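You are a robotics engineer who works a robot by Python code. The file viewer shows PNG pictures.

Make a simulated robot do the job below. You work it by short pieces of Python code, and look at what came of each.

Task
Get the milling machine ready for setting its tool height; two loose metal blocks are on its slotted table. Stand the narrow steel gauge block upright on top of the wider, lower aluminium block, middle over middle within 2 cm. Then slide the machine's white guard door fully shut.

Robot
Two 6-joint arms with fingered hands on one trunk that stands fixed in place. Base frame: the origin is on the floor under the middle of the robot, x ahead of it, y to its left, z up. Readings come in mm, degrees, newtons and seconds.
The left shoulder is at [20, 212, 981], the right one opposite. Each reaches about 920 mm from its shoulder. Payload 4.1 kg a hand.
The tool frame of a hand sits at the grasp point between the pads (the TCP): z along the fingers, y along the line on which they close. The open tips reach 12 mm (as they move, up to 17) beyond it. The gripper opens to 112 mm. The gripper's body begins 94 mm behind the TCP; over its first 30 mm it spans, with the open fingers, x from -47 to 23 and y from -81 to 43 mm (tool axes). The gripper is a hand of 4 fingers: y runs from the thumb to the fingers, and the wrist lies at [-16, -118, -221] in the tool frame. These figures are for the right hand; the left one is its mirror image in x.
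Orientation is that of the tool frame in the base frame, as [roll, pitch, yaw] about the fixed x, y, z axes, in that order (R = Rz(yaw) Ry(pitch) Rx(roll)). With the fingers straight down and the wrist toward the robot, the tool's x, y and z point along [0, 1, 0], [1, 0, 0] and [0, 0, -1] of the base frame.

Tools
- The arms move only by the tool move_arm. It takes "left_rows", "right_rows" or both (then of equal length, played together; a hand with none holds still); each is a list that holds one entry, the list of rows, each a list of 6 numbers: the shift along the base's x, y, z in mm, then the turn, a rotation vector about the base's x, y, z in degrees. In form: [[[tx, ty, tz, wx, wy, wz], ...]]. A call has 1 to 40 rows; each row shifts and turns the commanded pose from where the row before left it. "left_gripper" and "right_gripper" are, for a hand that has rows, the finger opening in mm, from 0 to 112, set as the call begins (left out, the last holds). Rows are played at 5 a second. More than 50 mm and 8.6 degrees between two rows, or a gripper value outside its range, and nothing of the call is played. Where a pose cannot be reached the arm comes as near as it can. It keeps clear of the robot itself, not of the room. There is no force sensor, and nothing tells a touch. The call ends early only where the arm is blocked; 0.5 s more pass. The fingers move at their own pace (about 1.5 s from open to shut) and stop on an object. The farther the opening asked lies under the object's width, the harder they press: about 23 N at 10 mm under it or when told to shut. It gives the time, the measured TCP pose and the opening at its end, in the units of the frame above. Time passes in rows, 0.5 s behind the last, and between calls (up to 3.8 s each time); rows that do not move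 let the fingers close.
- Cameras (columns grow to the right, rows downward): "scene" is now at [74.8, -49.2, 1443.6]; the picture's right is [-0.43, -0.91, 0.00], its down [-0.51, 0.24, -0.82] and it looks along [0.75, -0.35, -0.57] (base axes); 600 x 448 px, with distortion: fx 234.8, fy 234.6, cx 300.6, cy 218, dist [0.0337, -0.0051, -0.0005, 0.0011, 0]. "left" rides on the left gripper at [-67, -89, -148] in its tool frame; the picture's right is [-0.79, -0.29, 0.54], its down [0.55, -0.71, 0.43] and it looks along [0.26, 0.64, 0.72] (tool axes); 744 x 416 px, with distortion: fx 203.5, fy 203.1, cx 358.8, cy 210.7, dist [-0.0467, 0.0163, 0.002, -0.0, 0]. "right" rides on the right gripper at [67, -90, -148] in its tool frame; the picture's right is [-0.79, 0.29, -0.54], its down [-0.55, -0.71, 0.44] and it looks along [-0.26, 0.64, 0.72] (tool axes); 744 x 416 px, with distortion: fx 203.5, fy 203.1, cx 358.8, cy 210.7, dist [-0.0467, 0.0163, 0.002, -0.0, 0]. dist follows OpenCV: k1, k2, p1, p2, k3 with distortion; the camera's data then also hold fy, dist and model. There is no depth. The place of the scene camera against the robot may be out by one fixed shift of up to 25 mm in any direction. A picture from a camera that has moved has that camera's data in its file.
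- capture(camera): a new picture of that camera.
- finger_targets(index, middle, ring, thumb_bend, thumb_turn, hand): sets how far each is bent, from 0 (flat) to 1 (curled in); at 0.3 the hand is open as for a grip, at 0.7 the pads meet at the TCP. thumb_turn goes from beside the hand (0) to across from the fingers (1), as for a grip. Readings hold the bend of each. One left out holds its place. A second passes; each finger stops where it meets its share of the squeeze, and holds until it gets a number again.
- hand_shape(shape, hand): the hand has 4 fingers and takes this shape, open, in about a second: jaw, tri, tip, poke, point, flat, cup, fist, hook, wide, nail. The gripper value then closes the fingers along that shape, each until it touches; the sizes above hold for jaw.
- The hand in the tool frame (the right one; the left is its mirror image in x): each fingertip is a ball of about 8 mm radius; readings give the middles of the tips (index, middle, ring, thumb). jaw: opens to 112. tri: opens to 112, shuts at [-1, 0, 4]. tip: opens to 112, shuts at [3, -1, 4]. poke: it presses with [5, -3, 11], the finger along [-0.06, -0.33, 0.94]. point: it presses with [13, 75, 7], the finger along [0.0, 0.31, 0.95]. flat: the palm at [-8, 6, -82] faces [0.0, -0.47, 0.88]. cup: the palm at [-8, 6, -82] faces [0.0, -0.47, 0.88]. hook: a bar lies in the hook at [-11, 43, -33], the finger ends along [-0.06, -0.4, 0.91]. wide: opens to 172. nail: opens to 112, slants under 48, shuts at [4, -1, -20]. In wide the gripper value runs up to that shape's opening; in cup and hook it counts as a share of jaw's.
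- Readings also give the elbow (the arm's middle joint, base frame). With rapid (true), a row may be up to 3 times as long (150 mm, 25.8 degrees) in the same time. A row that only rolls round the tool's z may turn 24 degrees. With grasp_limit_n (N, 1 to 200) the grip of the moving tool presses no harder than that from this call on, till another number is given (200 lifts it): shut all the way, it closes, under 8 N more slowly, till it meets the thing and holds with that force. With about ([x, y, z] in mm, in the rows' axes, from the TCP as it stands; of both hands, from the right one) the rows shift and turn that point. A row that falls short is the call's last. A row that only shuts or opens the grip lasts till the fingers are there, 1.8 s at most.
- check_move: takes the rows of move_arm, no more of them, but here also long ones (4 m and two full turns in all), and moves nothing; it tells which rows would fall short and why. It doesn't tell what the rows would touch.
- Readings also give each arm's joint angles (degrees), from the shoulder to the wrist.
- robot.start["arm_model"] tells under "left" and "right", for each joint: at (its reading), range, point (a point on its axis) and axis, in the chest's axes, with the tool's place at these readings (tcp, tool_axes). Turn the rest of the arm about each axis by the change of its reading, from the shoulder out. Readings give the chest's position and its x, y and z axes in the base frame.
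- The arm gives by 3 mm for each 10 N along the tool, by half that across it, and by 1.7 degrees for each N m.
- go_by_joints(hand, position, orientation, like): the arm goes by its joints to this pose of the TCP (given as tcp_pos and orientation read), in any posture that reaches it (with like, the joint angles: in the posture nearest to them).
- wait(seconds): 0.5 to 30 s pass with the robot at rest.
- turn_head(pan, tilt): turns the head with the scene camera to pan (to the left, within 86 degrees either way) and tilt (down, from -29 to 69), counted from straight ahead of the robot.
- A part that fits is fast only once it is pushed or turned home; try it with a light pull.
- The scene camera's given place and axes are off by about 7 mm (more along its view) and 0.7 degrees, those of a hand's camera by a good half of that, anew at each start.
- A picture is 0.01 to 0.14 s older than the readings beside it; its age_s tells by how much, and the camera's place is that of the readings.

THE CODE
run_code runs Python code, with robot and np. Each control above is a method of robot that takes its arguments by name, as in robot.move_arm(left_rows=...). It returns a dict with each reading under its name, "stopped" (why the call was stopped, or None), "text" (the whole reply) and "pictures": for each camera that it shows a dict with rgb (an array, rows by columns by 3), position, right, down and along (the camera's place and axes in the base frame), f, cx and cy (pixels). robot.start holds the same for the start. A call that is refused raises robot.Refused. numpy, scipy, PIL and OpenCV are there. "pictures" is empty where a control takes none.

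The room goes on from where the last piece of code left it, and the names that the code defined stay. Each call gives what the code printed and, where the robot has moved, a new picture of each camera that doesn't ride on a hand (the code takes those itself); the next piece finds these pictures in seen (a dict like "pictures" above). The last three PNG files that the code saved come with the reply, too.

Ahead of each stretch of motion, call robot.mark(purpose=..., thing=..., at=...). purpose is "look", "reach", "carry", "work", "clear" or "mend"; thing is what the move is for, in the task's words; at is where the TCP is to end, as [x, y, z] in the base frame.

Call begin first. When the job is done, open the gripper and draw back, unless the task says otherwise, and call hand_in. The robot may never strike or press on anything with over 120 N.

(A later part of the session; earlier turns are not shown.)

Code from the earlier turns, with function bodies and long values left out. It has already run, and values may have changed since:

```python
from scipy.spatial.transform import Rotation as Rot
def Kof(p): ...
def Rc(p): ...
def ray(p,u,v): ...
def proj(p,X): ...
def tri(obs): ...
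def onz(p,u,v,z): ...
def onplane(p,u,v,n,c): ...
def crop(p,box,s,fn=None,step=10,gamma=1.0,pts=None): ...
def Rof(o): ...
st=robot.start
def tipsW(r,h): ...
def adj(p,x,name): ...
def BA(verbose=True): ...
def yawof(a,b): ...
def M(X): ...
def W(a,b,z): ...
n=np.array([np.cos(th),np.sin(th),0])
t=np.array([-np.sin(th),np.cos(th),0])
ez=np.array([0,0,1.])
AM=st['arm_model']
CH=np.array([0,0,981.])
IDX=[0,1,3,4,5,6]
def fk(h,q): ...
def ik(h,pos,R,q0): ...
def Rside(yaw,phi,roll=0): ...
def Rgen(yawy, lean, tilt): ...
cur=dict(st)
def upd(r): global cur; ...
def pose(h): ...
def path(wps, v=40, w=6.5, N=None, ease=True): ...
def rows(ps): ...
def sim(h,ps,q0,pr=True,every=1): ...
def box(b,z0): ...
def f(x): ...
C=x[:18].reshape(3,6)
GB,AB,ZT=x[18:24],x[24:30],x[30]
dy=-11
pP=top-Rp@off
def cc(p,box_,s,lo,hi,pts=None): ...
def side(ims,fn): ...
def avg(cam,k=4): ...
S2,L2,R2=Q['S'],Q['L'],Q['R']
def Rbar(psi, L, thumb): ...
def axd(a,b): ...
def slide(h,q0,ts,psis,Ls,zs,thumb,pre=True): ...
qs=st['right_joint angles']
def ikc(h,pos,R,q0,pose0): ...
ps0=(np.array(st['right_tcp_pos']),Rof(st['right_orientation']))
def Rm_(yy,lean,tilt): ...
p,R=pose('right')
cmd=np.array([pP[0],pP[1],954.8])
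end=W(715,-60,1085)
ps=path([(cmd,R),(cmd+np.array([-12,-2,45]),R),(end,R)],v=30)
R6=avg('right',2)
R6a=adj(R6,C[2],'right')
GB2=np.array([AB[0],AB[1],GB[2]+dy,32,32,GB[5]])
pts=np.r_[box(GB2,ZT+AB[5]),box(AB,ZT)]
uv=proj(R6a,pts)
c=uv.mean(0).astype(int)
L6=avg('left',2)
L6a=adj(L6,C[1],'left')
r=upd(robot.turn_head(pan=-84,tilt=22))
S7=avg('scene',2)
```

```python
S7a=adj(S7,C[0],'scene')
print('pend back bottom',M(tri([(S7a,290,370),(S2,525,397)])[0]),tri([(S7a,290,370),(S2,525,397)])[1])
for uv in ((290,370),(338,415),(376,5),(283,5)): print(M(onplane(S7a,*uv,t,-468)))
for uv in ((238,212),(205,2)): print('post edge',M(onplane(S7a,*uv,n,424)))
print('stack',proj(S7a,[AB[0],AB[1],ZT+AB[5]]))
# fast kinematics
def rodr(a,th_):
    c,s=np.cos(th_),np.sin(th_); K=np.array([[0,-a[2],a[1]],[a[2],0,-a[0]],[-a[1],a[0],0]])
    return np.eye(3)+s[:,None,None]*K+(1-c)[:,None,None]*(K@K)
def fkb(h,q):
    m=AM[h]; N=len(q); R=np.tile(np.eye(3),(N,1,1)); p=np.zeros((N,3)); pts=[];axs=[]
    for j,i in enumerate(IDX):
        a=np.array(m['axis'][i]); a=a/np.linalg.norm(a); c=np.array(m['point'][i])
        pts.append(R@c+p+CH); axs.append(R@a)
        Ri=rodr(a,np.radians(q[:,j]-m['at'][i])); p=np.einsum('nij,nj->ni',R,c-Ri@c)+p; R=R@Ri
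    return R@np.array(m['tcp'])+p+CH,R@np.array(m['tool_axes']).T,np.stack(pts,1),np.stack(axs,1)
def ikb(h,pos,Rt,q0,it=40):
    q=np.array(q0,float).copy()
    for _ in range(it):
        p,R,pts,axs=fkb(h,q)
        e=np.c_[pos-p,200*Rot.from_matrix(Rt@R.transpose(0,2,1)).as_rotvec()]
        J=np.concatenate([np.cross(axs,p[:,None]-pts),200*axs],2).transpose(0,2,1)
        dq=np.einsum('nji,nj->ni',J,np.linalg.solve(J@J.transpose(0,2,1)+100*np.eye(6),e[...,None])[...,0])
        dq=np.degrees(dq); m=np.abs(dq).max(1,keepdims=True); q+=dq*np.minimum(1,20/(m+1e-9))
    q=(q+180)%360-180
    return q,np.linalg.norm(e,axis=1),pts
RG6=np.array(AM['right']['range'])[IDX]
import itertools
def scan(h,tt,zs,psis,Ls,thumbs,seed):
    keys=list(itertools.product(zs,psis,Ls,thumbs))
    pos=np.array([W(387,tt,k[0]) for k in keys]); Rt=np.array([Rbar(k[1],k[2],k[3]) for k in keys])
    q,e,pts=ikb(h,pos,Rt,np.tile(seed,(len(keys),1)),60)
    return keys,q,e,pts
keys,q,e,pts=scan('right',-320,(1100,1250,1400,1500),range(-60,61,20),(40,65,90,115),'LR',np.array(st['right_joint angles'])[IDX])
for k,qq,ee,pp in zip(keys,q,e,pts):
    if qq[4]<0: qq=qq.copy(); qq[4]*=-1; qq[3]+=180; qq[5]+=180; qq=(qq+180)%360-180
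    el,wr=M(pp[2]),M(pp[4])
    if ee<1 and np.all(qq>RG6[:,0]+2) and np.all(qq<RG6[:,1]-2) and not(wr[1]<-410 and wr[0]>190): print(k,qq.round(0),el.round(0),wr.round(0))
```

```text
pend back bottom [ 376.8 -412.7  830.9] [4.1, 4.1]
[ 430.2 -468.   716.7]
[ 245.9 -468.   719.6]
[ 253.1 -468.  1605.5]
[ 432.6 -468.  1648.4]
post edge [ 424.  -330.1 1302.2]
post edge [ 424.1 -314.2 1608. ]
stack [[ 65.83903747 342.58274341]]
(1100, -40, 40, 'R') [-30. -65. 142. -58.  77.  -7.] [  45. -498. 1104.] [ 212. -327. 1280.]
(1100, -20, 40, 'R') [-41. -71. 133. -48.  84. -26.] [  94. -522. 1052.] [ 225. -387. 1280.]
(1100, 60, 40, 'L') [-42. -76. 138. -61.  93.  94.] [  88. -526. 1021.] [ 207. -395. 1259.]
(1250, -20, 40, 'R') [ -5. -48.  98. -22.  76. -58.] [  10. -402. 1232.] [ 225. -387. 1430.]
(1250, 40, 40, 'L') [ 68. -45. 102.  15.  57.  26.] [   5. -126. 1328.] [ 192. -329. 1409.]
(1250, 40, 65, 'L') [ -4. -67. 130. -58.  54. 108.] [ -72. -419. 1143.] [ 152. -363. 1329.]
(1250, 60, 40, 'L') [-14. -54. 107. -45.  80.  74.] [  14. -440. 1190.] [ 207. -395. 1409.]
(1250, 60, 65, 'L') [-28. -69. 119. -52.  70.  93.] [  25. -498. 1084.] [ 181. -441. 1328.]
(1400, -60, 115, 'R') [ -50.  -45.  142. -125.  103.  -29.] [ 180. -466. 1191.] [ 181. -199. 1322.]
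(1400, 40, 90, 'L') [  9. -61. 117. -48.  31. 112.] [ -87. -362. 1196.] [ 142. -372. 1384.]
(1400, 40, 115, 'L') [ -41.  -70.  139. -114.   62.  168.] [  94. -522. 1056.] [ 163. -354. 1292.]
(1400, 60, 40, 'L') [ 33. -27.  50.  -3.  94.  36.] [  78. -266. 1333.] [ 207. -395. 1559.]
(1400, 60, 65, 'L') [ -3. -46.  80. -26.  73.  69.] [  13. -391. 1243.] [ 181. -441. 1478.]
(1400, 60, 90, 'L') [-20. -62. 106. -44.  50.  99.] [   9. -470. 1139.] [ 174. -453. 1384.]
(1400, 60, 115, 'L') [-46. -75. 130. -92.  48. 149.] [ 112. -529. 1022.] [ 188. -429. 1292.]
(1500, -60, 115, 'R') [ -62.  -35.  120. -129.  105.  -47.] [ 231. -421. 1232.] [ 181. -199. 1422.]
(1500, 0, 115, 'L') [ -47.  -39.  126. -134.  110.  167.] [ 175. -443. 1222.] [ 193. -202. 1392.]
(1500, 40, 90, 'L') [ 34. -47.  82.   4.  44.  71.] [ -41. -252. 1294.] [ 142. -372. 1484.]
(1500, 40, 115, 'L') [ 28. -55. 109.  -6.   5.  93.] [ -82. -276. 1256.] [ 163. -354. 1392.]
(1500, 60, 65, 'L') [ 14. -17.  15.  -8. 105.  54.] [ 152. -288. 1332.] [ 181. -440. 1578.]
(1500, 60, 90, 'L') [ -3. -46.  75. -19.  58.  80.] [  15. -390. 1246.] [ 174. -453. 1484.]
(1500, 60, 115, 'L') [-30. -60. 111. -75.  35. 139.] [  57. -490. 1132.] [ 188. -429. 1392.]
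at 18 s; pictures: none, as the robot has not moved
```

```python
RL6=np.array(AM['left']['range'])[IDX]
def q7(q6): q=np.zeros(7); q[IDX]=q6; return q
def jpath(h,qa,qb,N): return [fk(h,q7(qa+(qb-qa)*s))[:2] for s in np.linspace(0,1,N+1)]
q0=np.array(cur['left_joint angles'])[IDX]
for q1,q2 in ((-65,55),(-70,58),(-75,59),(-80,62),(-72,70)):
    qb=np.array([q1,q2,85,-90,100,41.])
    qm=np.array([-55,45,85,-70,90,41.])
    ps=jpath('left',q0,qm,8)+jpath('left',qm,qb,10)[1:]
    pts=fk('left',q7(qb))[2]
    print(q1,q2,'neck',axd(pts[1],pts[3]),axd(pts[3],pts[5]),'el',pts[3].round(0),'wr',pts[5].round(0),ps[-1][0].round(0))
    print(robot.check_move(left_rows=[rows(ps)])['text'])
```

```text
-65 55 neck (131, 1160) (157, 1254) el [ 158.   -2. 1255.] wr [ 266. -273. 1192.] [ 455. -111. 1157.]
every row is in reach
left fingertips at the last pose, as now bent (base frame): [[516.0, -131.0, 1150.0], [516.0, -128.0, 1173.0], [514.0, -128.0, 1196.0], [396.0, -87.0, 1151.0]]
-70 58 neck (109, 1163) (137, 1245) el [ 135.  -27. 1245.] wr [ 219. -302. 1170.] [ 423. -156. 1145.]
every row is in reach
left fingertips at the last pose, as now bent (base frame): [[481.0, -182.0, 1138.0], [482.0, -180.0, 1160.0], [479.0, -181.0, 1184.0], [366.0, -127.0, 1140.0]]
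-75 59 neck (88, 1171) (114, 1243) el [ 107.  -39. 1244.] wr [ 171. -320. 1166.] [ 386. -191. 1148.]
every row is in reach
left fingertips at the last pose, as now bent (base frame): [[443.0, -221.0, 1142.0], [442.0, -220.0, 1165.0], [439.0, -221.0, 1188.0], [332.0, -157.0, 1142.0]]
-80 62 neck (65, 1162) (99, 1231) el [  80.  -59. 1232.] wr [ 121. -339. 1141.] [ 347. -229. 1133.]
left hand would fall short: row 17, 18 (row 17: the arm would meet the other arm; short by 9.0 mm and 1.0 degrees; no clear posture reaches the last pose from here; it does with the tool turned by [24.0, -17.0, 2.0] degrees about the base axes)
left fingertips at the last pose, as now bent (base frame): [[401.0, -264.0, 1126.0], [400.0, -263.0, 1149.0], [396.0, -265.0, 1172.0], [296.0, -191.0, 1128.0]]
-72 70 neck (94, 1108) (154, 1186) el [ 132.  -80. 1187.] wr [ 196. -339. 1055.] [ 407. -201. 1047.]
every row is in reach
left fingertips at the last pose, as now bent (base frame): [[463.0, -228.0, 1031.0], [464.0, -230.0, 1054.0], [463.0, -236.0, 1077.0], [351.0, -169.0, 1051.0]]
at 18 s; pictures: scene
```

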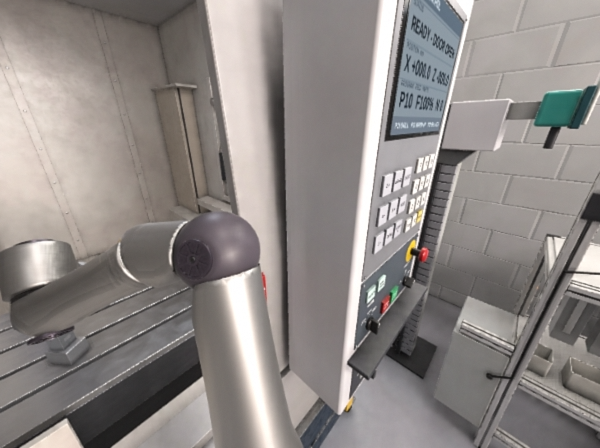

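```python
for z,L_,p0_,p1_ in ((1200,80,15,-40),(1200,90,12,-40),(1190,70,20,-35)):
    print(z,L_); slide('left',cur['left_joint angles'],np.linspace(626,-320,6),np.linspace(p0_,p1_,6),[L_]*6,[z]*6,'L')
qn=np.array(cur['right_joint angles'])[IDX]; print(qn)
for qb in ((-15,-28,90,-83,43,138),(-20,-30,90,-60,45,138),(-20,-30,90,-110,45,138),(-10,-35,95,-83,50,138),(-25,-25,80,-83,50,138)):
    p,R,pts=fk('right',q7(qb)); print(qb,'el',M(pts[3]).round(0),'wr',M(pts[5]).round(0),'tcp',M(p).round(0),'cam',M(p+R@[67,-90,-148]).round(0))
```

```text
1200 80
626 15 [  12.   37.   36.   59.   78. -160.] 0 el [   2.  444. 1223.] wr [ 149.  684. 1255.] neck (212, 981) (444, 1223)
436 4 [  -1.   19.   74.   61.   68. -172.] 5 el [ -52.  366. 1302.] wr [ 166.  541. 1262.] neck (212, 981) (369, 1301)
247 -7 [ -21.   12.   92.   62.   56. -172.] 13 el [ -74.  312. 1330.] wr [ 192.  390. 1273.] neck (212, 981) (320, 1329)
58 -18 [ -43.   16.   97.   67.   44. -172.] 14 el [ -50.  267. 1340.] wr [ 223.  235. 1275.] neck (212, 981) (259, 1319)
-130 -29 [ -61.   28.   87.   73.   39. -172.] 11 el [  10.  189. 1335.] wr [ 260.   74. 1270.] neck (188, 1274) (176, 1319)
-320 -40 [ -74.   48.   63.   74.   39. -167.] 0 el [  71.   73. 1289.] wr [ 298.  -91. 1255.] neck (99, 1257) (102, 1289)
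1200 90
626 12 [  19.   34.   70. -105.  -76.  -21.] 0 el [ -31.  457. 1223.] wr [ 146.  696. 1216.] neck (212, 981) (457, 1222)
436 1 [   7.   18.  106. -100.  -70.  -37.] 0 el [ -70.  380. 1296.] wr [ 162.  549. 1216.] neck (212, 981) (386, 1295)
247 -8 [-13.  12. 125. -89. -61. -46.] 0 el [ -81.  326. 1325.] wr [ 186.  398. 1216.] neck (212, 981) (336, 1324)
58 -19 [-39.  15. 131. -70. -53. -55.] 0 el [ -52.  276. 1338.] wr [ 217.  243. 1216.] neck (212, 981) (267, 1300)
-130 -29 [-62.  28. 121. -56. -49. -58.] 0 el [   5.  190. 1337.] wr [ 253.   81. 1216.] neck (188, 1287) (175, 1303)
-320 -40 [-76.  46.  96. -57. -46. -49.] 0 el [  59.   75. 1297.] wr [ 293.  -87. 1216.] neck (94, 1286) (95, 1297)
1190 70
626 20 [   8.   35.   36.   48.   75. -147.] 0 el [   7.  431. 1235.] wr [ 156.  668. 1281.] neck (212, 981) (430, 1234)
436 9 [  -5.   17.   76.   52.   61. -159.] 0 el [ -57.  352. 1310.] wr [ 169.  522. 1281.] neck (212, 981) (357, 1309)
247 -2 [ -25.   11.   94.   56.   49. -161.] 0 el [ -81.  304. 1333.] wr [ 189.  373. 1281.] neck (212, 981) (314, 1333)
58 -13 [ -47.   15.   98.   60.   38. -159.] 0 el [ -57.  260. 1343.] wr [ 216.  219. 1281.] neck (212, 981) (248, 1321)
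-130 -24 [ -65.   28.   88.   63.   32. -155.] 0 el [   0.  179. 1338.] wr [ 250.   59. 1281.] neck (179, 1338) (161, 1322)
-320 -35 [ -78.   48.   60.   55.   36. -141.] 0 el [  58.   57. 1291.] wr [ 289. -107. 1281.] neck (80, 1269) (81, 1290)
[  7.1   6.8 112.  -82.2  42.7 138.1]
(-15, -28, 90, -83, 43, 138) el [ 122. -364. 1293.] wr [ 300. -273. 1514.] tcp [ 543. -219. 1553.] cam [ 366. -247. 1604.]
(-20, -30, 90, -60, 45, 138) el [ 124. -379. 1283.] wr [ 306. -293. 1501.] tcp [ 531. -183. 1514.] cam [ 384. -273. 1583.]
(-20, -30, 90, -110, 45, 138) el [ 124. -379. 1283.] wr [ 263. -269. 1522.] tcp [ 494. -250. 1620.] cam [ 309. -232. 1620.]
(-10, -35, 95, -83, 50, 138) el [  81. -380. 1276.] wr [ 267. -308. 1497.] tcp [ 518. -300. 1515.] cam [ 344. -296. 1581.]
(-25, -25, 80, -83, 50, 138) el [ 153. -362. 1294.] wr [ 294. -283. 1544.] tcp [ 533. -226. 1596.] cam [ 357. -267. 1638.]
at 18 s; pictures: none, as the robot has not moved
```

```python
def spheres(h,q6):
    p,R,pts,axs=fkb(h,np.atleast_2d(q6)); sx=1 if h=='right' else -1
    out=[];rad=[]
    def seg(a,b,k,r):
        for s in np.linspace(0,1,k): out.append(a+(b-a)*s); rad.append(r)
    seg(pts[:,1],pts[:,2],7,55); seg(pts[:,2],pts[:,4],6,52); seg(pts[:,4],pts[:,5],2,58)
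    T=lambda v: p+R@np.array([v[0]*sx,v[1],v[2]],float)
    seg(T([-14,-80,-160]),T([-12,0,-85]),3,45); seg(T([-10,45,-60]),T([-10,45,-10]),2,35); seg(T([0,-45,-60]),T([0,-45,-5]),2,22); seg(T([67,-90,-148]),T([67,-90,-148]),1,32)
    return np.stack(out,1),np.array(rad),p,pts,axs
Mm=np.c_[n,t,ez]
def boxd(X,lo,hi): return np.linalg.norm(np.maximum(np.maximum(np.array(lo)-X,X-np.array(hi)),0),axis=-1)
# left sweep
ZG,LG=1185,70
def psi_of(tt): return np.interp(tt,[-330,626],[-39,16])
q=np.array([8,35,0,36,48,75,-147.]); QL=[]
for tt in np.linspace(626,-335,20):
    q,e=ik('left',W(387,tt,ZG),Rbar(psi_of(tt),LG,'L'),q); QL.append(q[IDX])
QL=np.array(QL); print(QL[[0,5,10,15,19]].round(0))
SL,rL,*_=spheres('left',QL); SLf=SL.reshape(-1,3); rLf=np.tile(rL,len(QL))
def clear(q6):
    X,r_,p,pts,axs=spheres('right',q6); Xm=X@Mm
    pend=(boxd(Xm,[245,-1000,700],[440,-460,1900])-r_).min(1)
    pend2=(boxd(Xm,[170,-1000,850],[250,-470,1150])-r_).min(1)
    post=(boxd(Xm,[420,-1000,700],[450,-335,2000])-r_).min(1)
    top_=(boxd(Xm,[420,-1000,1600],[500,1000,2200])-r_).min(1)
    door=(boxd(Xm,[370,-340,920],[500,700,1900])-r_).min(1)
    head=(np.linalg.norm(X-np.array([-20,-10,1480]),axis=2)-r_-140).min(1)
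    la=(np.linalg.norm(X[:,:,None]-SLf,axis=3)-r_[:,None]-rLf).min((1,2))
    J=np.concatenate([np.cross(axs,p[:,None]-pts)/300,axs],2)
    return dict(pend=np.minimum(pend,pend2),post=post,top=top_,door=door,head=head,left=la,det=np.linalg.det(J))
from scipy.optimize import minimize
print({k:v.round(2) for k,v in clear(qn).items()})
sg=np.sign(clear(qn)['det'][0])
def cons(qb,dm):
    qs_=qn+(qb-qn)*np.linspace(0,1,12)[:,None]; c=clear(qs_)
    o=[c['pend']-45,c['post']-45,c['top']-20,c['head']-30,[c['door'][-1]-35,c['left'][-1]-35]]
    if dm: o.append((sg*c['det']-dm)*500)
    return np.concatenate(o)
sols=[]
for dm in (0.06,0):
  for x0 in ([-20,-30,90,-83,100,138],[0,-55,100,-83,45,138],[-30,-20,70,-110,100,138],[20,-40,70,-130,90,138]):
    s=minimize(lambda x:((x-qn)**2*[2,2,1,.5,.5,.3]).sum()/1000,x0,method='SLSQP',bounds=RG6+[6,-6],constraints=dict(type='ineq',fun=lambda x:cons(x,dm)/20))
    p,R,pts=fk('right',q7(s.x)); sols.append(s.x)
    print(dm,s.success,s.x.round(0),round(s.fun,1),cons(s.x,dm).min().round(0),'el',M(pts[3]).round(0),'wr',M(pts[5]).round(0),'tcp',M(p).round(0))
```

```text
[[   9.   40.   28.   50.   82. -146.]
 [ -10.   16.   81.   54.   63. -162.]
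 [ -38.   14.   96.   59.   46. -163.]
 [ -63.   29.   86.   64.   37. -158.]
 [ -78.   51.   55.   56.   40. -142.]]
{'pend': array([185.71]), 'post': array([116.72]), 'top': array([251.49]), 'door': array([-52.]), 'head': array([195.97]), 'left': array([-55.33]), 'det': array([0.95])}
0.06 False [  5. -37.  95. -91.  43. 127.] 4.1 -86.0 el [  44. -348. 1288.] wr [ 249. -314. 1501.] tcp [ 494. -355. 1535.]
0.06 False [   1.  -33.  106. -140.   99.  128.] 6.6 -76.0 el [  67. -350. 1293.] wr [ 273. -216. 1456.] tcp [ 357. -430. 1558.]
0.06 False [-56.  71. 128. -95.  61.  93.] 17.4 -13.0 el [ 153.  167. 1166.] wr [ 87. 251. 888.] tcp [270. 241. 716.]
0.06 False [  20.  -40.   70. -130.   90.  138.] 8.7 -184.0 el [   5. -307. 1296.] wr [ 117. -329. 1569.] tcp [  86. -573. 1620.]
0 False [  4. -37.  94. -89.  43. 124.] 4.2 -86.0 el [  45. -351. 1286.] wr [ 248. -317. 1502.] tcp [ 494. -354. 1533.]
0 False [  20.  -40.  105. -132.   63.  153.] 6.3 -90.0 el [   5. -307. 1296.] wr [ 243. -256. 1464.] tcp [ 395. -422. 1576.]
0 False [123. 112. 112. -82.  43. 138.] 49.0 -100.0 el [ 117. -428.  723.] wr [  50. -235.  506.] tcp [-114.  -50.  460.]
0 False [  20.  -40.   70. -130.   90.  138.] 8.7 -85.0 el [   5. -307. 1296.] wr [ 117. -329. 1569.] tcp [  86. -573. 1620.]
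at 18 s; pictures: none, as the robot has not moved
```

```python
rng=np.random.default_rng(0)
N=40000
cand=np.c_[rng.uniform(-60,90,N),rng.uniform(-80,10,N),rng.uniform(30,140,N),rng.uniform(-160,20,N),rng.uniform(10,110,N),rng.uniform(60,165,N)]
keep=[]
for i in range(0,N,1000):
    c=clear(cand[i:i+1000]); ok=(c['pend']>45)&(c['post']>45)&(c['head']>30)&(c['door']>25)&(c['left']>25)
    keep+=list(cand[i:i+1000][ok])
keep=np.array(keep); cost=((keep-qn)**2*[2,2,1,.5,.5,.3]).sum(1)/1000; o=np.argsort(cost); print(len(keep))
shown=0
for i in o[:600]:
    qb=keep[i]; c=clear(qn+(qb-qn)*np.linspace(0,1,15)[:,None])
    if min(c['pend'].min(),c['post'].min())>30 and c['top'].min()>-20:
        p,R,pts=fk('right',q7(qb))
        print(qb.round(0),round(cost[i],1),'el',M(pts[3]).round(0),'wr',M(pts[5]).round(0),'tcp',M(p).round(0),'det',c['det'].min().round(2),'path',c['pend'].min().round(),c['post'].min().round(),c['top'].min().round(),'end',c['door'][-1].round(),c['left'][-1].round())
        shown+=1
        if shown>25: break
```

```text
4888
at 18 s; pictures: none, as the robot has not moved
```

```python
for i in o[:25]:
    qb=keep[i]; c=clear(qn+(qb-qn)*np.linspace(0,1,15)[:,None])
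    p,R,pts=fk('right',q7(qb))
    print(qb.round(0),round(cost[i],1),'el',M(pts[3]).round(0),'wr',M(pts[5]).round(0),'tcp',M(p).round(0),'det',c['det'].min().round(2),'path',c['pend'].min().round(),c['post'].min().round(),c['top'].min().round(),'end',c['door'][-1].round(),c['left'][-1].round())
print('low ones')
k2=[i for i in o if fkb('right',keep[i:i+1])[0][0,2]<1560][:25]
for i in k2:
    qb=keep[i]; c=clear(qn+(qb-qn)*np.linspace(0,1,15)[:,None])
    p,R,pts=fk('right',q7(qb))
    print(qb.round(0),round(cost[i],1),'el',M(pts[3]).round(0),'wr',M(pts[5]).round(0),'tcp',M(p).round(0),'det',c['det'].min().round(2),'path',c['pend'].min().round(),c['post'].min().round(),c['top'].min().round(),'end',c['door'][-1].round(),c['left'][-1].round())
```

```text
[   9.  -37.   55. -120.   66.  146.] 8.1 el [  34. -337. 1292.] wr [  83. -391. 1579.] tcp [ 151. -615. 1671.] det -0.31 path -45.0 -45.0 -35.0 end 173.0 149.0
[  27.  -38.   58. -111.   51.  154.] 8.2 el [  15. -283. 1310.] wr [  79. -342. 1594.] tcp [ 149. -542. 1729.] det -0.27 path -45.0 -44.0 -35.0 end 173.0 146.0
[  14.  -39.   54. -116.   33.  151.] 8.2 el [  18. -324. 1292.] wr [  56. -388. 1580.] tcp [ 157. -524. 1766.] det -0.24 path -45.0 -42.0 -45.0 end 173.0 153.0
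[  11.  -41.   55. -115.   50.  134.] 8.3 el [  12. -337. 1282.] wr [  45. -404. 1570.] tcp [ 143. -593. 1704.] det -0.33 path -45.0 -45.0 -45.0 end 173.0 157.0
[  28.  -43.   74. -116.   75.  126.] 8.4 el [ -19. -280. 1296.] wr [ 100. -323. 1564.] tcp [ 137. -565. 1621.] det -0.37 path -45.0 -45.0 -8.0 end 173.0 158.0
[  26.  -42.   84. -119.   94.  160.] 8.5 el [ -13. -285. 1297.] wr [ 153. -308. 1542.] tcp [ 133. -555. 1582.] det -0.22 path -45.0 -45.0 8.0 end 159.0 158.0
[ 13. -42.  52. -91.  52. 152.] 8.5 el [   3. -333. 1281.] wr [  21. -433. 1561.] tcp [ 153. -616. 1671.] det -0.31 path -45.0 -45.0 -35.0 end 173.0 158.0
[  20.  -39.   58. -107.   79.  149.] 8.6 el [   8. -305. 1298.] wr [  61. -372. 1582.] tcp [ 109. -617. 1610.] det -0.35 path -45.0 -45.0 -29.0 end 173.0 154.0
[  16.  -44.   76. -139.   70.  129.] 8.6 el [ -12. -323. 1279.] wr [ 108. -328. 1549.] tcp [ 134. -545. 1673.] det -0.38 path -35.0 -45.0 -32.0 end 173.0 160.0
[   7.  -34.   56. -140.   71.  163.] 8.6 el [  57. -337. 1298.] wr [ 126. -359. 1584.] tcp [ 129. -577. 1710.] det -0.24 path -42.0 -45.0 -45.0 end 173.0 141.0
[  21.  -48.   88. -119.   87.  156.] 8.7 el [ -40. -308. 1271.] wr [ 113. -324. 1525.] tcp [ 138. -569. 1573.] det -0.37 path -45.0 -45.0 13.0 end 173.0 165.0
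[ 15. -33.  39. -95.  50. 134.] 8.7 el [  51. -316. 1308.] wr [  46. -417. 1588.] tcp [ 161. -605. 1709.] det -0.14 path -45.0 -41.0 -45.0 end 173.0 140.0
[ 22. -47.  66. -99.  25. 163.] 8.7 el [ -35. -302. 1277.] wr [  25. -375. 1560.] tcp [ 150. -483. 1749.] det -0.25 path -43.0 -45.0 -35.0 end 173.0 163.0
[  22.  -32.   55. -140.   71.  142.] 8.8 el [  54. -295. 1318.] wr [ 140. -320. 1599.] tcp [ 109. -533. 1729.] det -0.21 path -35.0 -45.0 -45.0 end 172.0 137.0
[  10.  -42.   69. -140.   74.  154.] 8.9 el [   7. -344. 1276.] wr [  95. -356. 1557.] tcp [  98. -578. 1676.] det -0.4 path -42.0 -35.0 -35.0 end 173.0 159.0
[  26.  -49.   72. -112.   45.  128.] 9.0 el [ -49. -284. 1277.] wr [  31. -338. 1558.] tcp [ 136. -522. 1694.] det -0.44 path -40.0 -45.0 -35.0 end 173.0 165.0
[   6.  -38.   45. -110.   54.  153.] 9.0 el [  36. -348. 1286.] wr [  35. -440. 1568.] tcp [ 120. -644. 1688.] det -0.26 path -45.0 -45.0 -45.0 end 173.0 150.0
[   8.  -30.   48. -142.   70.  129.] 9.0 el [  78. -328. 1308.] wr [ 127. -360. 1597.] tcp [ 127. -589. 1702.] det -0.19 path -36.0 -45.0 -45.0 end 173.0 130.0
[  31.  -26.   60. -126.  105.  151.] 9.0 el [  85. -271. 1333.] wr [ 220. -304. 1595.] tcp [ 116. -532. 1613.] det -0.0 path -45.0 -48.0 -23.0 end 92.0 111.0
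[  29.  -32.   68. -141.   83.   89.] 9.1 el [  50. -276. 1324.] wr [ 206. -288. 1574.] tcp [ 150. -516. 1666.] det -0.08 path -35.0 -45.0 -35.0 end 85.0 130.0
[ 25. -40.  50. -94.  47. 122.] 9.1 el [  -0. -290. 1301.] wr [   9. -378. 1585.] tcp [ 116. -570. 1707.] det -0.26 path -45.0 -45.0 -35.0 end 173.0 155.0
[  18.  -54.   89. -116.   74.  137.] 9.1 el [ -68. -320. 1245.] wr [  64. -344. 1510.] tcp [ 143. -576. 1569.] det -0.55 path -45.0 -45.0 25.0 end 173.0 171.0
[  11.  -38.   74. -142.   95.   99.] 9.1 el [  24. -334. 1289.] wr [ 153. -322. 1554.] tcp [ 120. -568. 1597.] det -0.21 path -35.0 -45.0 -24.0 end 154.0 152.0
[  24.  -29.   37. -105.   37.  153.] 9.2 el [  68. -287. 1324.] wr [  69. -366. 1611.] tcp [ 137. -533. 1786.] det -0.09 path -45.0 -45.0 -45.0 end 173.0 126.0
[  26.  -30.   50. -116.   94.  131.] 9.2 el [  60. -285. 1323.] wr [ 124. -339. 1608.] tcp [  92. -588. 1595.] det -0.17 path -45.0 -43.0 -32.0 end 173.0 131.0
low ones
[  24.  -47.   92. -124.   93.  100.] 9.2 el [ -36. -294. 1280.] wr [ 144. -301. 1516.] tcp [ 135. -551. 1534.] det -0.26 path -37.0 -45.0 47.0 end 140.0 163.0
[   5.  -50.   74. -115.   78.  112.] 9.3 el [ -26. -370. 1240.] wr [  47. -414. 1524.] tcp [ 151. -642. 1542.] det -0.57 path -45.0 -45.0 2.0 end 173.0 167.0
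[ 10. -43.  58. -91.  97. 164.] 9.5 el [ 1.000e+00 -3.420e+02  1.274e+03] wr [  43. -432. 1555.] tcp [ 143. -652. 1483.] det -0.42 path -45.0 -45.0 -21.0 end 173.0 159.0
[  4. -52.  68. -95.  77. 159.] 9.6 el [ -30. -377. 1231.] wr [  16. -462. 1512.] tcp [ 159. -669. 1524.] det -0.62 path -45.0 -42.0 -2.0 end 173.0 169.0
[ 35. -42.  78. -89. 106. 112.] 9.7 el [ -14. -253. 1308.] wr [ 129. -328. 1558.] tcp [ 120. -550. 1440.] det -0.27 path -45.0 -49.0 41.0 end 173.0 144.0
[  16.  -44.   72. -109.  109.  163.] 9.8 el [ -16. -324. 1277.] wr [  81. -370. 1554.] tcp [  67. -612. 1488.] det -0.37 path -45.0 -45.0 1.0 end 173.0 161.0
[ 34. -36.  55. -76.  94. 149.] 9.9 el [  20. -261. 1319.] wr [  76. -358. 1595.] tcp [ 148. -585. 1514.] det -0.29 path -45.0 -54.0 -11.0 end 173.0 135.0
[  17.  -48.   88. -132.  100.  116.] 9.9 el [ -39. -321. 1265.] wr [ 112. -318. 1519.] tcp [  77. -566. 1542.] det -0.35 path -44.0 -45.0 26.0 end 173.0 165.0
[   8.  -45.   67. -116.  101.  104.] 10.0 el [  -6. -354. 1264.] wr [  60. -402. 1549.] tcp [  98. -641. 1480.] det -0.44 path -45.0 -45.0 -1.0 end 173.0 162.0
[  33.  -44.   80. -113.   86.   79.] 10.0 el [ -26. -258. 1300.] wr [ 120. -305. 1555.] tcp [ 109. -556. 1543.] det -0.33 path -45.0 -45.0 40.0 end 157.0 150.0
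[ 33. -51.  76. -82.  73. 107.] 10.0 el [ -63. -255. 1278.] wr [  27. -343. 1548.] tcp [ 144. -563. 1524.] det -0.54 path -45.0 -45.0 20.0 end 173.0 164.0
[  -1.  -38.   57. -134.   97.  118.] 10.0 el [  50. -367. 1277.] wr [  98. -404. 1566.] tcp [ 109. -655. 1551.] det -0.31 path -45.0 -42.0 -32.0 end 173.0 149.0
[  -3.  -37.   49. -114.   99.  144.] 10.1 el [  57. -369. 1278.] wr [  78. -452. 1563.] tcp [ 152. -684. 1500.] det -0.28 path -45.0 -45.0 -32.0 end 173.0 145.0
[  17.  -48.  103. -141.  110.  128.] 10.2 el [ -35. -320. 1268.] wr [ 172. -274. 1474.] tcp [ 113. -509. 1543.] det -0.11 path -35.0 -45.0 51.0 end 140.0 161.0
[  18.  -53.   74. -101.   88.  154.] 10.2 el [ -66. -318. 1247.] wr [  -4. -388. 1530.] tcp [  55. -632. 1514.] det -0.66 path -45.0 -45.0 4.0 end 173.0 171.0
[ 17. -55.  73. -76.  81. 138.] 10.3 el [ -76. -322. 1237.] wr [ -20. -421. 1512.] tcp [ 142. -610. 1479.] det -0.71 path -45.0 -45.0 11.0 end 173.0 171.0
[  38.  -48.   92. -115.   96.  124.] 10.3 el [ -48. -236. 1294.] wr [ 134. -283. 1523.] tcp [  80. -529. 1533.] det -0.3 path -45.0 -45.0 45.0 end 173.0 149.0
[   8.  -40.   63. -138.  106.  126.] 10.3 el [  21. -346. 1281.] wr [  93. -368. 1567.] tcp [  34. -612. 1548.] det -0.32 path -44.0 -45.0 -23.0 end 173.0 155.0
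[ 15. -53.  68. -72.  88. 141.] 10.4 el [ -61. -331. 1244.] wr [ -15. -438. 1517.] tcp [ 154. -613. 1454.] det -0.67 path -45.0 -45.0 7.0 end 173.0 171.0
[  19.  -49.   79. -121.  101.   99.] 10.4 el [ -42. -315. 1266.] wr [  68. -345. 1540.] tcp [  44. -592. 1501.] det -0.46 path -45.0 -45.0 20.0 end 173.0 166.0
[  10.  -54.  106. -129.  104.  135.] 10.5 el [ -56. -355. 1230.] wr [ 126. -311. 1459.] tcp [ 136. -561. 1490.] det -0.29 path -35.0 -45.0 60.0 end 173.0 171.0
[  48.  -40.   89. -116.   94.  109.] 10.5 el [   2. -207. 1324.] wr [ 204. -277. 1530.] tcp [ 120. -513. 1551.] det -0.09 path -45.0 -54.0 47.0 end 105.0 112.0
[  32.  -52.  109. -106.   92.   82.] 10.5 el [ -69. -259. 1273.] wr [ 157. -287. 1464.] tcp [ 160. -534. 1418.] det -0.22 path -45.0 -45.0 127.0 end 105.0 167.0
[   3.  -50.   80. -120.   83.   68.] 10.6 el [ -22. -379. 1234.] wr [  70. -402. 1516.] tcp [ 157. -637. 1502.] det -0.54 path -45.0 -38.0 5.0 end 173.0 167.0
[  -3.  -46.   63. -103.  106.  162.] 10.6 el [  13. -392. 1243.] wr [  57. -470. 1527.] tcp [ 150. -684. 1433.] det -0.47 path -45.0 -45.0 -11.0 end 173.0 162.0
at 18 s; pictures: none, as the robot has not moved
```

```python
N=80000
cand=np.c_[rng.uniform(-45,50,N),rng.uniform(-65,-5,N),rng.uniform(40,140,N),rng.uniform(-40,130,N),rng.uniform(25,110,N),rng.uniform(-60,165,N)]
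keep=[]
for i in range(0,N,1000):
    X,r_,p,pts,axs=spheres('right',cand[i:i+1000]); pre_=((X@n+r_).max(1)<350)&(p[:,2]<1680)
    cc_=cand[i:i+1000][pre_]
    if len(cc_)==0: continue
    c=clear(cc_); ok=(c['pend']>45)&(c['post']>45)&(c['head']>30)&(c['door']>25)&(c['left']>25)
    keep+=list(cc_[ok])
keep=np.array(keep); cost=((keep-qn)**2*[2,2,1,.3,.3,.1]).sum(1)/1000; o=np.argsort(cost); print(len(keep))
shown=0
for i in o[:1500]:
    qb=keep[i]; c=clear(qn+(qb-qn)*np.linspace(0,1,15)[:,None])
    if min(c['pend'].min(),c['post'].min())>15 and c['top'].min()>0:
        p,R,pts=fk('right',q7(qb))
        print(qb.round(0),round(cost[i],1),'el',M(pts[3]).round(0),'wr',M(pts[5]).round(0),'tcp',M(p).round(0),'det',c['det'].min().round(2),'path',c['pend'].min().round(),c['post'].min().round(),c['top'].min().round(),'end',c['door'][-1].round(),c['left'][-1].round())
        shown+=1
        if shown>25: break
```

```text
7448
[ -2. -38.  89.  68.  64.  66.] 12.1 el [  49. -370. 1275.] wr [ 278. -287. 1419.] tcp [ 242.  -62. 1525.] det -0.05 path 100.0 40.0 96.0 end 34.0 76.0
[-10. -38.  85.  55.  77.  42.] 12.2 el [  66. -388. 1266.] wr [ 278. -310. 1438.] tcp [ 188.  -77. 1469.] det -0.1 path 78.0 39.0 106.0 end 34.0 83.0
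[ -3. -50. 104.  36. 110. 109.] 12.3 el [  -5. -399. 1227.] wr [ 235. -335. 1368.] tcp [ 142. -128. 1260.] det -0.16 path 67.0 37.0 170.0 end 70.0 28.0
[-15. -38.  74.  51.  64.  67.] 12.4 el [  83. -399. 1261.] wr [ 267. -346. 1470.] tcp [ 217. -123. 1575.] det -0.24 path 52.0 33.0 47.0 end 45.0 124.0
[ -9. -39.  78.  53.  70.  42.] 12.5 el [  59. -390. 1263.] wr [ 260. -340. 1456.] tcp [ 205. -103. 1516.] det -0.24 path 61.0 28.0 79.0 end 52.0 124.0
[  1. -35.  75.  69.  83. 102.] 12.5 el [  59. -357. 1287.] wr [ 270. -315. 1469.] tcp [ 201.  -90. 1558.] det -0.14 path 86.0 22.0 70.0 end 29.0 127.0
[ -5. -39.  77.  58.  65.  58.] 12.5 el [  49. -382. 1266.] wr [ 251. -342. 1460.] tcp [ 216. -115. 1562.] det -0.26 path 60.0 25.0 64.0 end 51.0 137.0
[ -0. -37.  77.  67.  85.  92.] 12.5 el [  54. -362. 1282.] wr [ 266. -318. 1463.] tcp [ 186.  -92. 1536.] det -0.15 path 83.0 23.0 80.0 end 46.0 114.0
[-24. -41.  97.  54.  57.  73.] 12.7 el [  94. -426. 1238.] wr [ 278. -278. 1396.] tcp [ 203.  -54. 1481.] det -0.06 path 66.0 73.0 119.0 end 34.0 49.0
[-15. -33.  68.  44.  74.  16.] 12.7 el [ 101. -383. 1277.] wr [ 285. -344. 1490.] tcp [ 226. -101. 1509.] det -0.17 path 53.0 27.0 71.0 end 27.0 117.0
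[  2. -37.  81.  48.  88.  -8.] 12.7 el [  46. -358. 1282.] wr [ 275. -328. 1448.] tcp [ 218.  -90. 1388.] det -0.1 path 74.0 16.0 127.0 end 37.0 42.0
[-19. -38.  84.  42.  77.   7.] 12.7 el [  91. -405. 1257.] wr [ 287. -317. 1444.] tcp [ 200.  -83. 1412.] det -0.1 path 62.0 45.0 121.0 end 25.0 63.0
[-20. -31.  61.  53.  58.  81.] 12.8 el [ 119. -384. 1278.] wr [ 282. -346. 1507.] tcp [ 231. -150. 1655.] det -0.19 path 51.0 31.0 3.0 end 30.0 105.0
[  7. -46.  93.  65.  58.  76.] 12.9 el [ -12. -360. 1256.] wr [ 225. -321. 1406.] tcp [ 259. -101. 1524.] det -0.26 path 82.0 23.0 115.0 end 32.0 87.0
[-11. -45.  84.  60.  68. 146.] 13.0 el [  41. -410. 1238.] wr [ 236. -344. 1432.] tcp [ 220. -119. 1542.] det -0.33 path 58.0 36.0 110.0 end 29.0 118.0
[ -9. -43.  84.  65.  47.  79.] 13.0 el [  42. -399. 1249.] wr [ 243. -331. 1436.] tcp [ 248. -143. 1603.] det -0.25 path 71.0 36.0 70.0 end 38.0 124.0
[ -5. -44.  81.  61.  72.  81.] 13.0 el [  27. -390. 1251.] wr [ 230. -348. 1444.] tcp [ 181. -122. 1542.] det -0.35 path 54.0 25.0 87.0 end 82.0 131.0
[ -9. -47.  89.  62.  49. 108.] 13.1 el [  26. -409. 1233.] wr [ 229. -338. 1416.] tcp [ 252. -145. 1576.] det -0.31 path 65.0 37.0 91.0 end 34.0 116.0
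[-15. -46.  93.  42.  69.  16.] 13.1 el [  47. -422. 1229.] wr [ 253. -340. 1407.] tcp [ 198.  -94. 1406.] det -0.26 path 57.0 44.0 142.0 end 59.0 57.0
[-23. -48.  94.  45.  65. 117.] 13.2 el [  67. -446. 1207.] wr [ 251. -344. 1399.] tcp [ 209. -109. 1476.] det -0.31 path 48.0 54.0 131.0 end 31.0 47.0
[ -8. -33.  60.  65.  65.  85.] 13.2 el [  88. -369. 1285.] wr [ 261. -349. 1509.] tcp [ 206. -155. 1659.] det -0.24 path 53.0 19.0 16.0 end 52.0 124.0
[-23. -41.  87.  60.  50.  90.] 13.3 el [  92. -425. 1239.] wr [ 267. -306. 1428.] tcp [ 223. -110. 1579.] det -0.17 path 65.0 61.0 80.0 end 28.0 96.0
[  3. -37.  90.  65.  80.  -4.] 13.3 el [  44. -355. 1284.] wr [ 285. -287. 1415.] tcp [ 200.  -51. 1426.] det 0.01 path 104.0 32.0 152.0 end 27.0 58.0
[-24. -45.  99.  54.  56.  94.] 13.3 el [  79. -441. 1218.] wr [ 261. -299. 1383.] tcp [ 205.  -76. 1485.] det -0.17 path 60.0 68.0 133.0 end 36.0 52.0
[-21. -46.  88.  52.  37.  91.] 13.3 el [  69. -436. 1220.] wr [ 249. -346. 1420.] tcp [ 264. -166. 1595.] det -0.27 path 49.0 49.0 69.0 end 30.0 106.0
[-14. -44.  84.  64.  44.  99.] 13.4 el [  52. -415. 1238.] wr [ 239. -340. 1435.] tcp [ 248. -167. 1618.] det -0.28 path 62.0 41.0 71.0 end 35.0 124.0
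at 18 s; pictures: none, as the robot has not moved
```

```python
N=200000
cand=np.c_[rng.uniform(-45,70,N),rng.uniform(-80,-10,N),rng.uniform(30,142,N),rng.uniform(-160,110,N),rng.uniform(15,112,N),rng.uniform(20,165,N)]
keep=[]
for i in range(0,N,2000):
    X,r_,p,pts,axs=spheres('right',cand[i:i+2000]); Xm=X@Mm
    pre_=((Xm[...,0]+r_).max(1)<330)&((boxd(Xm,[245,-1000,700],[440,-460,1900])-r_).min(1)>50)&(p@t>-430)
    cc_=cand[i:i+2000][pre_]
    if len(cc_)==0: continue
    c=clear(cc_); ok=(c['pend']>50)&(c['head']>40)&(c['left']>40)
    keep+=list(cc_[ok])
keep=np.array(keep); cost=((keep-qn)**2*[2,2,1,.5,.5,.1]).sum(1)/1000; o=np.argsort(cost); print(len(keep))
def show(qb,c):
    p,R,pts=fk('right',q7(qb))
    print(qb.round(0),'el',M(pts[3]).round(0),'wr',M(pts[5]).round(0),'tcp',M(p).round(0),'det',c['det'].min().round(2),'path',c['pend'].min().round(),c['post'].min().round(),c['top'].min().round(),'end',c['door'][-1].round(),c['left'][-1].round())
for lab,sel in (('down',lambda z:z<1400),('mid',lambda z:1400<=z<1650),('up',lambda z:z>=1650)):
    print(lab); zz=fkb('right',keep)[0][:,2]
    for i in [i for i in o if sel(zz[i])][:7]:
        show(keep[i],clear(qn+(keep[i]-qn)*np.linspace(0,1,15)[:,None]))
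```

```text
14857
down
[ 52. -49. 111. -58. 106.  56.] el [ -46. -174. 1304.] wr [ 180. -310. 1440.] tcp [ 102. -429. 1233.] det -0.14 path -45.0 -51.0 158.0 end 111.0 87.0
[ 48. -54.  97. -42. 107.  97.] el [ -74. -182. 1285.] wr [  97. -319. 1483.] tcp [ 139. -417. 1256.] det -0.47 path -43.0 -51.0 129.0 end 167.0 117.0
[ 30. -56.  84. -12. 103. 154.] el [ -89. -265. 1255.] wr [  57. -385. 1476.] tcp [ 239. -368. 1304.] det -0.68 path -21.0 -45.0 113.0 end 104.0 46.0
[ 16. -56. 113.  -5. 110.  43.] el [ -76. -329. 1233.] wr [ 181. -358. 1367.] tcp [ 158. -258. 1137.] det -0.26 path 58.0 -35.0 173.0 end 117.0 43.0
[ 36. -55.  89. -13. 106. 153.] el [ -86. -238. 1266.] wr [  80. -363. 1471.] tcp [ 228. -360. 1268.] det -0.59 path -15.0 -45.0 123.0 end 106.0 53.0
[ 10. -56.  74.  -6. 105. 164.] el [ -66. -357. 1220.] wr [  58. -466. 1460.] tcp [ 252. -360. 1342.] det -0.79 path -32.0 -45.0 93.0 end 99.0 47.0
[ 50. -54. 132. -52. 111. 105.] el [ -73. -171. 1287.] wr [ 189. -297. 1344.] tcp [  80. -400. 1142.] det -0.09 path -35.0 -45.0 214.0 end 123.0 48.0
mid
[  13.  -53.   97. -133.   17.   80.] el [ -59. -341. 1238.] wr [  99. -322. 1487.] tcp [ 304. -374. 1623.] det -0.25 path 54.0 -19.0 -35.0 end 51.0 171.0
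[  31.  -54.  106. -157.   38.  130.] el [ -81. -262. 1263.] wr [ 140. -245. 1454.] tcp [ 294. -353. 1621.] det -0.27 path 58.0 -35.0 -29.0 end 45.0 157.0
[  33.  -42.   97. -158.  110.  156.] el [ -11. -259. 1307.] wr [ 223. -246. 1483.] tcp [  93. -394. 1639.] det -0.01 path -35.0 -44.0 17.0 end 89.0 137.0
[ -10.  -55.  115. -159.   51.   76.] el [  -6. -427. 1194.] wr [ 143. -289. 1404.] tcp [ 302. -377. 1578.] det -0.23 path 51.0 8.0 -19.0 end 57.0 123.0
[  34.  -38.   96. -158.  103.   32.] el [   8. -260. 1315.] wr [ 247. -245. 1482.] tcp [ 101. -410. 1604.] det 0.07 path -35.0 -45.0 -10.0 end 65.0 125.0
[  34.  -45.   91. -153.  104.  140.] el [ -32. -256. 1298.] wr [ 168. -258. 1513.] tcp [  35. -430. 1639.] det -0.21 path -35.0 -45.0 7.0 end 144.0 151.0
[   1.  -58.  121. -159.   54.  144.] el [ -53. -396. 1194.] wr [ 132. -270. 1383.] tcp [ 286. -338. 1569.] det -0.25 path 58.0 -17.0 6.0 end 49.0 126.0
up
[  31.  -39.   57. -129.   16.  146.] el [   4. -271. 1310.] wr [  65. -313. 1597.] tcp [ 180. -396. 1804.] det -0.17 path -6.0 -43.0 -45.0 end 151.0 144.0
[  23.  -54.   76. -112.   17.  138.] el [ -75. -297. 1252.] wr [ 1.000e+00 -3.510e+02  1.534e+03] tcp [ 147. -423. 1726.] det -0.28 path -26.0 -45.0 -35.0 end 173.0 171.0
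[  22.  -46.   66. -137.   17.  143.] el [ -34. -301. 1279.] wr [  34. -334. 1564.] tcp [ 152. -412. 1772.] det -0.25 path -2.0 -45.0 -45.0 end 173.0 163.0
[  34.  -31.   76. -160.   96.  107.] el [  51. -263. 1328.] wr [ 251. -262. 1542.] tcp [ 130. -427. 1687.] det 0.03 path -35.0 -45.0 -34.0 end 61.0 122.0
[  43.  -39.   60. -124.   33.  163.] el [   6. -228. 1322.] wr [  90. -278. 1602.] tcp [ 155. -423. 1797.] det -0.25 path -35.0 -45.0 -39.0 end 173.0 123.0
[  37.  -31.   79. -158.  101.   93.] el [  54. -254. 1332.] wr [ 271. -260. 1529.] tcp [ 134. -424. 1660.] det 0.1 path -35.0 -45.0 -17.0 end 41.0 116.0
[  34.  -33.   50. -145.   35.  164.] el [  38. -262. 1325.] wr [ 108. -292. 1609.] tcp [ 140. -416. 1826.] det -0.19 path -35.0 -45.0 -45.0 end 173.0 127.0
at 18 s; pictures: none, as the robot has not moved
```

```python
N=150000
cand=np.c_[rng.uniform(-115,-35,N),rng.uniform(-35,15,N),rng.uniform(30,115,N),rng.uniform(-160,110,N),rng.uniform(20,110,N),rng.uniform(40,165,N)]
keep=[]
for i in range(0,N,2000):
    X,r_,p,pts,axs=spheres('right',cand[i:i+2000]); Xm=X@Mm
    pre_=((Xm[...,0]+r_).max(1)<340)&((boxd(Xm,[245,-1000,700],[440,-460,1900])-r_).min(1)>50)
    cc_=cand[i:i+2000][pre_]
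    if len(cc_)==0: continue
    c=clear(cc_); ok=(c['pend']>50)&(c['head']>40)&(c['left']>25)&(c['det']>0.12)
    keep+=list(cc_[ok])
keep=np.array(keep); cost=((keep-qn)**2*[2,2,1,.5,.5,.1]).sum(1)/1000; o=np.argsort(cost); print(len(keep))
for lab,sel in (('down',lambda z:z<1400),('mid',lambda z:1400<=z<1650),('up',lambda z:z>=1650)):
    print(lab); zz=fkb('right',keep)[0][:,2]
    for i in [i for i in o if sel(zz[i])][:9]:
        show(keep[i],clear(qn+(keep[i]-qn)*np.linspace(0,1,15)[:,None]))
```

```text
1011
down
mid
[-62. -11.  91. -18.  22.  72.] el [ 222. -293. 1320.] wr [ 269.  -59. 1489.] tcp [ 217.  186. 1510.] det 0.35 path 113.0 117.0 100.0 end 43.0 25.0
[-61. -11.  85.  21.  28. 121.] el [ 221. -292. 1321.] wr [ 271.  -56. 1477.] tcp [ 194.  170. 1555.] det 0.4 path 114.0 117.0 66.0 end 30.0 26.0
[-58.  -9.  85.  28.  22.  76.] el [ 219. -284. 1324.] wr [ 276.  -41. 1464.] tcp [ 189.  179. 1549.] det 0.33 path 122.0 117.0 79.0 end 36.0 26.0
[-55. -12.  80.  62.  35.  86.] el [ 218. -300. 1319.] wr [ 266.  -65. 1470.] tcp [ 149.  111. 1605.] det 0.44 path 108.0 117.0 76.0 end 46.0 29.0
[-52. -17.  77.  64.  37.  84.] el [ 213. -330. 1306.] wr [ 278. -121. 1484.] tcp [ 167.   40. 1642.] det 0.32 path 79.0 117.0 54.0 end 33.0 30.0
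[-82.   6.  47. -33.  59. 104.] el [ 185. -199. 1350.] wr [ 198.  -86. 1622.] tcp [ 157.  161. 1643.] det 0.42 path 186.0 117.0 12.0 end 106.0 29.0
[-42. -20.  90.  90.  36.  49.] el [ 195. -348. 1299.] wr [ 270. -110. 1429.] tcp [ 178.   45. 1605.] det 0.36 path 67.0 117.0 97.0 end 40.0 33.0
[-86.   1.  56. -48.  97. 153.] el [ 195. -225. 1345.] wr [ 178. -111. 1617.] tcp [ 255.  107. 1520.] det 0.59 path 185.0 117.0 15.0 end 48.0 26.0
[-81.   4.  37. -38.  74. 118.] el [ 189. -206. 1349.] wr [ 230. -146. 1635.] tcp [ 231.  105. 1648.] det 0.24 path 186.0 117.0 -23.0 end 42.0 28.0
up
[ -55.  -10.   80. -147.   23.  100.] el [ 218. -290. 1323.] wr [ 200. -108. 1554.] tcp [ 295.   60. 1715.] det 0.3 path 118.0 117.0 -35.0 end 44.0 28.0
[ -60.  -12.   82. -136.   32.  105.] el [ 221. -300. 1318.] wr [ 192. -126. 1555.] tcp [ 298.   36. 1715.] det 0.38 path 107.0 117.0 -35.0 end 35.0 26.0
[ -54.  -16.   69. -152.   21.  111.] el [ 216. -326. 1308.] wr [ 211. -211. 1578.] tcp [ 306.  -95. 1780.] det 0.13 path 83.0 117.0 -45.0 end 34.0 28.0
[-77.   5.  45. -51.  28. 120.] el [ 192. -200. 1349.] wr [ 217. -110. 1630.] tcp [ 198.   85. 1788.] det 0.18 path 186.0 117.0 -35.0 end 67.0 26.0
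[-81.   3.  51. -94.  38. 106.] el [ 193. -211. 1348.] wr [ 167. -139. 1635.] tcp [ 227.   50. 1790.] det 0.29 path 186.0 117.0 -40.0 end 68.0 26.0
[-81.   4.  49. -84.  30.  94.] el [ 192. -210. 1348.] wr [ 179. -136. 1636.] tcp [ 202.   60. 1792.] det 0.22 path 186.0 117.0 -36.0 end 90.0 26.0
[-82.   4.  52. -46.  36. 112.] el [ 192. -211. 1348.] wr [ 194.  -96. 1621.] tcp [ 155.  126. 1731.] det 0.31 path 186.0 117.0 -16.0 end 107.0 27.0
[-84.   3.  56. -80.  31.  69.] el [ 193. -217. 1347.] wr [ 162. -122. 1627.] tcp [ 176.   97. 1750.] det 0.29 path 186.0 117.0 -35.0 end 122.0 26.0
[-79.   5.  40. -58.  31. 139.] el [ 190. -200. 1350.] wr [ 219. -140. 1639.] tcp [ 227.   36. 1818.] det 0.13 path 186.0 117.0 -38.0 end 46.0 27.0
at 18 s; pictures: none, as the robot has not moved
```

```python
ZG,LG=1185,70
def psi_of(tt): return np.interp(tt,[-330,626],[-43,16])
q=np.array([8,35,0,36,48,75,-147.]); QL=[]
for tt in np.linspace(626,-335,20):
    q,e=ik('left',W(387,tt,ZG),Rbar(psi_of(tt),LG,'L'),q); QL.append(q[IDX])
QL=np.array(QL); print(QL[[0,5,10,15,19]].round(0))
SL,rL,*_=spheres('left',QL); SLf=SL.reshape(-1,3); rLf=np.tile(rL,len(QL))
for qb in ([-58,-13,80,-60,28,130],[-62,-14,80,-55,30,125],[-62,-16,84,-50,28,120],[-66,-14,78,-50,35,125],[-66,-18,84,-45,32,125]):
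    qb=np.array(qb,float); show(qb,clear(qn+(qb-qn)*np.linspace(0,1,15)[:,None]))
Rh=Rbar(16,LG,'L'); preL=W(387,626,ZG)-105*Rh[:,2]
pl,Rl=pose('left')
psL=path([(pl,Rl),(preL,Rh)],N=22)
oL=sim('left',psL,cur['left_joint angles'],every=2)
X,r_,*_=spheres('left',np.array([o_[0][IDX] for o_ in oL])); print('max n',(X@n+r_).max(1).round(0))
```

```text
[[   9.   40.   28.   50.   82. -146.]
 [ -10.   17.   80.   54.   64. -163.]
 [ -37.   15.   95.   59.   49. -164.]
 [ -62.   30.   84.   64.   42. -160.]
 [ -76.   53.   51.   58.   46. -144.]]
[-58. -13.  80. -60.  28. 130.] el [ 220. -307. 1315.] wr [ 279. -144. 1556.] tcp [ 337.   82. 1651.] det 0.33 path 100.0 117.0 -35.0 end -35.0 29.0
[-62. -14.  80. -55.  30. 125.] el [ 224. -312. 1312.] wr [ 273. -151. 1555.] tcp [ 312.   81. 1646.] det 0.34 path 94.0 117.0 -18.0 end -35.0 25.0
[-62. -16.  84. -50.  28. 120.] el [ 225. -324. 1306.] wr [ 275. -151. 1541.] tcp [ 299.   85. 1624.] det 0.33 path 83.0 117.0 -3.0 end -29.0 23.0
[-66. -14.  78. -50.  35. 125.] el [ 228. -311. 1311.] wr [ 267. -156. 1560.] tcp [ 296.   80. 1642.] det 0.37 path 95.0 117.0 -4.0 end -25.0 22.0
[-66. -18.  84. -45.  32. 125.] el [ 231. -334. 1299.] wr [ 271. -167. 1539.] tcp [ 282.   71. 1621.] det 0.34 path 72.0 117.0 18.0 end -13.0 18.0
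0 [ 280.  156. 1249.] [-67.  11.  86. -32.  74.  41.] 0.0 el [ -96.  232. 1352.] wr [ 161.  152. 1470.]
2 [ 281.  178. 1248.] [-66.   8.  89. -33.  70.  36.] 0.0 el [-108.  242. 1350.] wr [ 154.  170. 1464.]
4 [ 282.  222. 1245.] [-61.   4.  95. -36.  62.  25.] 0.0 el [-132.  261. 1346.] wr [ 138.  207. 1451.]
6 [ 283.  266. 1242.] [-55.  -0. 100. -36.  53.  12.] 0.0 el [-154.  275. 1340.] wr [ 123.  248. 1435.]
8 [ 284.  311. 1239.] [-48.  -3. 103. -32.  44.  -5.] 0.0 el [-173.  283. 1336.] wr [ 109.  293. 1418.]
10 [ 286.  355. 1236.] [-39.  -5. 103. -22.  37. -28.] 0.0 el [-183.  285. 1333.] wr [  96.  341. 1401.]
12 [ 287.  399. 1234.] [-30.  -5.  98.  -3.  35. -60.] 0.0 el [-180.  286. 1333.] wr [  85.  392. 1383.]
14 [ 288.  444. 1231.] [-18.  -2.  90.  20.  41. -94.] 0.0 el [-165.  293. 1334.] wr [  76.  447. 1366.]
16 [ 289.  488. 1228.] [  -6.    3.   82.   36.   51. -120.] 0.0 el [-140.  312. 1331.] wr [  69.  504. 1349.]
18 [ 290.  532. 1225.] [   4.    9.   72.   45.   63. -137.] 0.0 el [-112.  342. 1319.] wr [  65.  564. 1333.]
20 [ 292.  577. 1222.] [  11.   17.   58.   50.   76. -149.] 0.0 el [ -82.  383. 1295.] wr [  64.  625. 1318.]
22 [ 292.  599. 1221.] [  14.   22.   49.   52.   83. -153.] 0.0 el [ -65.  407. 1276.] wr [  65.  657. 1312.]
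max n [358. 358. 359. 360. 361. 361. 361. 361. 360. 359. 358. 357. 355. 353.
 351. 349. 347. 344. 342. 339. 337. 335. 334.]
at 18 s; pictures: none, as the robot has not moved
```

```python
qb=np.array([-62,-11,82,-12,30,115.])
show(qb,clear(qn+(qb-qn)*np.linspace(0,1,15)[:,None]))
N=24; k=np.arange(N); sp=np.minimum(1,np.minimum((k+1)/3,(N-k)/3)); u=np.r_[0,np.cumsum(sp)]/sp.sum()
QRp=qn+(qb-qn)*u[:,None]
psR=[fk('right',q7(x))[:2] for x in QRp]
psL=path([(pl,Rl),(preL,Rh)],N=N); oL=sim('left',psL,cur['left_joint angles'],pr=False)
XL,r_,*_=spheres('left',np.array([o_[0][IDX] for o_ in oL])); XR,*_=spheres('right',QRp)
print('arm-arm',(np.linalg.norm(XL[:,:,None]-XR[:,None],axis=3)-r_[:,None]-r_).min((1,2)).round(0))
print([M(p).round(0).tolist() for p,_ in psR[::3]])
rwR,rwL=rows(psR),rows(psL)
for rw_ in (rwR,rwL): a=np.array(rw_); print(np.linalg.norm(a[:,:3],axis=1).max(),np.linalg.norm(a[:,3:],axis=1).max())
print(robot.check_move(left_rows=[rwL],right_rows=[rwR])['text'])
```

```text
[-62. -11.  82. -12.  30. 115.] el [ 222. -294. 1320.] wr [ 281.  -86. 1515.] tcp [ 240.  155. 1574.] det 0.4 path 112.0 117.0 40.0 end 31.0 29.0
arm-arm [224. 227. 227. 227. 227. 229. 234. 240. 249. 243. 230. 220. 210. 206.
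 208. 217. 232. 245. 256. 274. 298. 314. 314. 314. 314.]
[[715.0, -60.0, 1085.0], [700.0, -10.0, 1125.0], [663.0, 59.0, 1189.0], [610.0, 120.0, 1257.0], [544.0, 166.0, 1326.0], [465.0, 194.0, 1397.0], [381.0, 199.0, 1466.0], [295.0, 181.0, 1532.0], [240.0, 155.0, 1574.0]]
36.7164916216133 5.496025291062624
20.194314298831735 4.763641044411302
every row is in reach
left fingertips at the last pose, as now bent (base frame): [[569.0, 249.0, 1208.0], [576.0, 245.0, 1229.0], [580.0, 244.0, 1252.0], [615.0, 367.0, 1220.0]]
right fingertips at the last pose, as now bent (base frame): [[330.0, -12.0, 1572.0], [324.0, -5.0, 1553.0], [259.0, -55.0, 1540.0], [242.0, -22.0, 1587.0]]
at 18 s; pictures: scene
```

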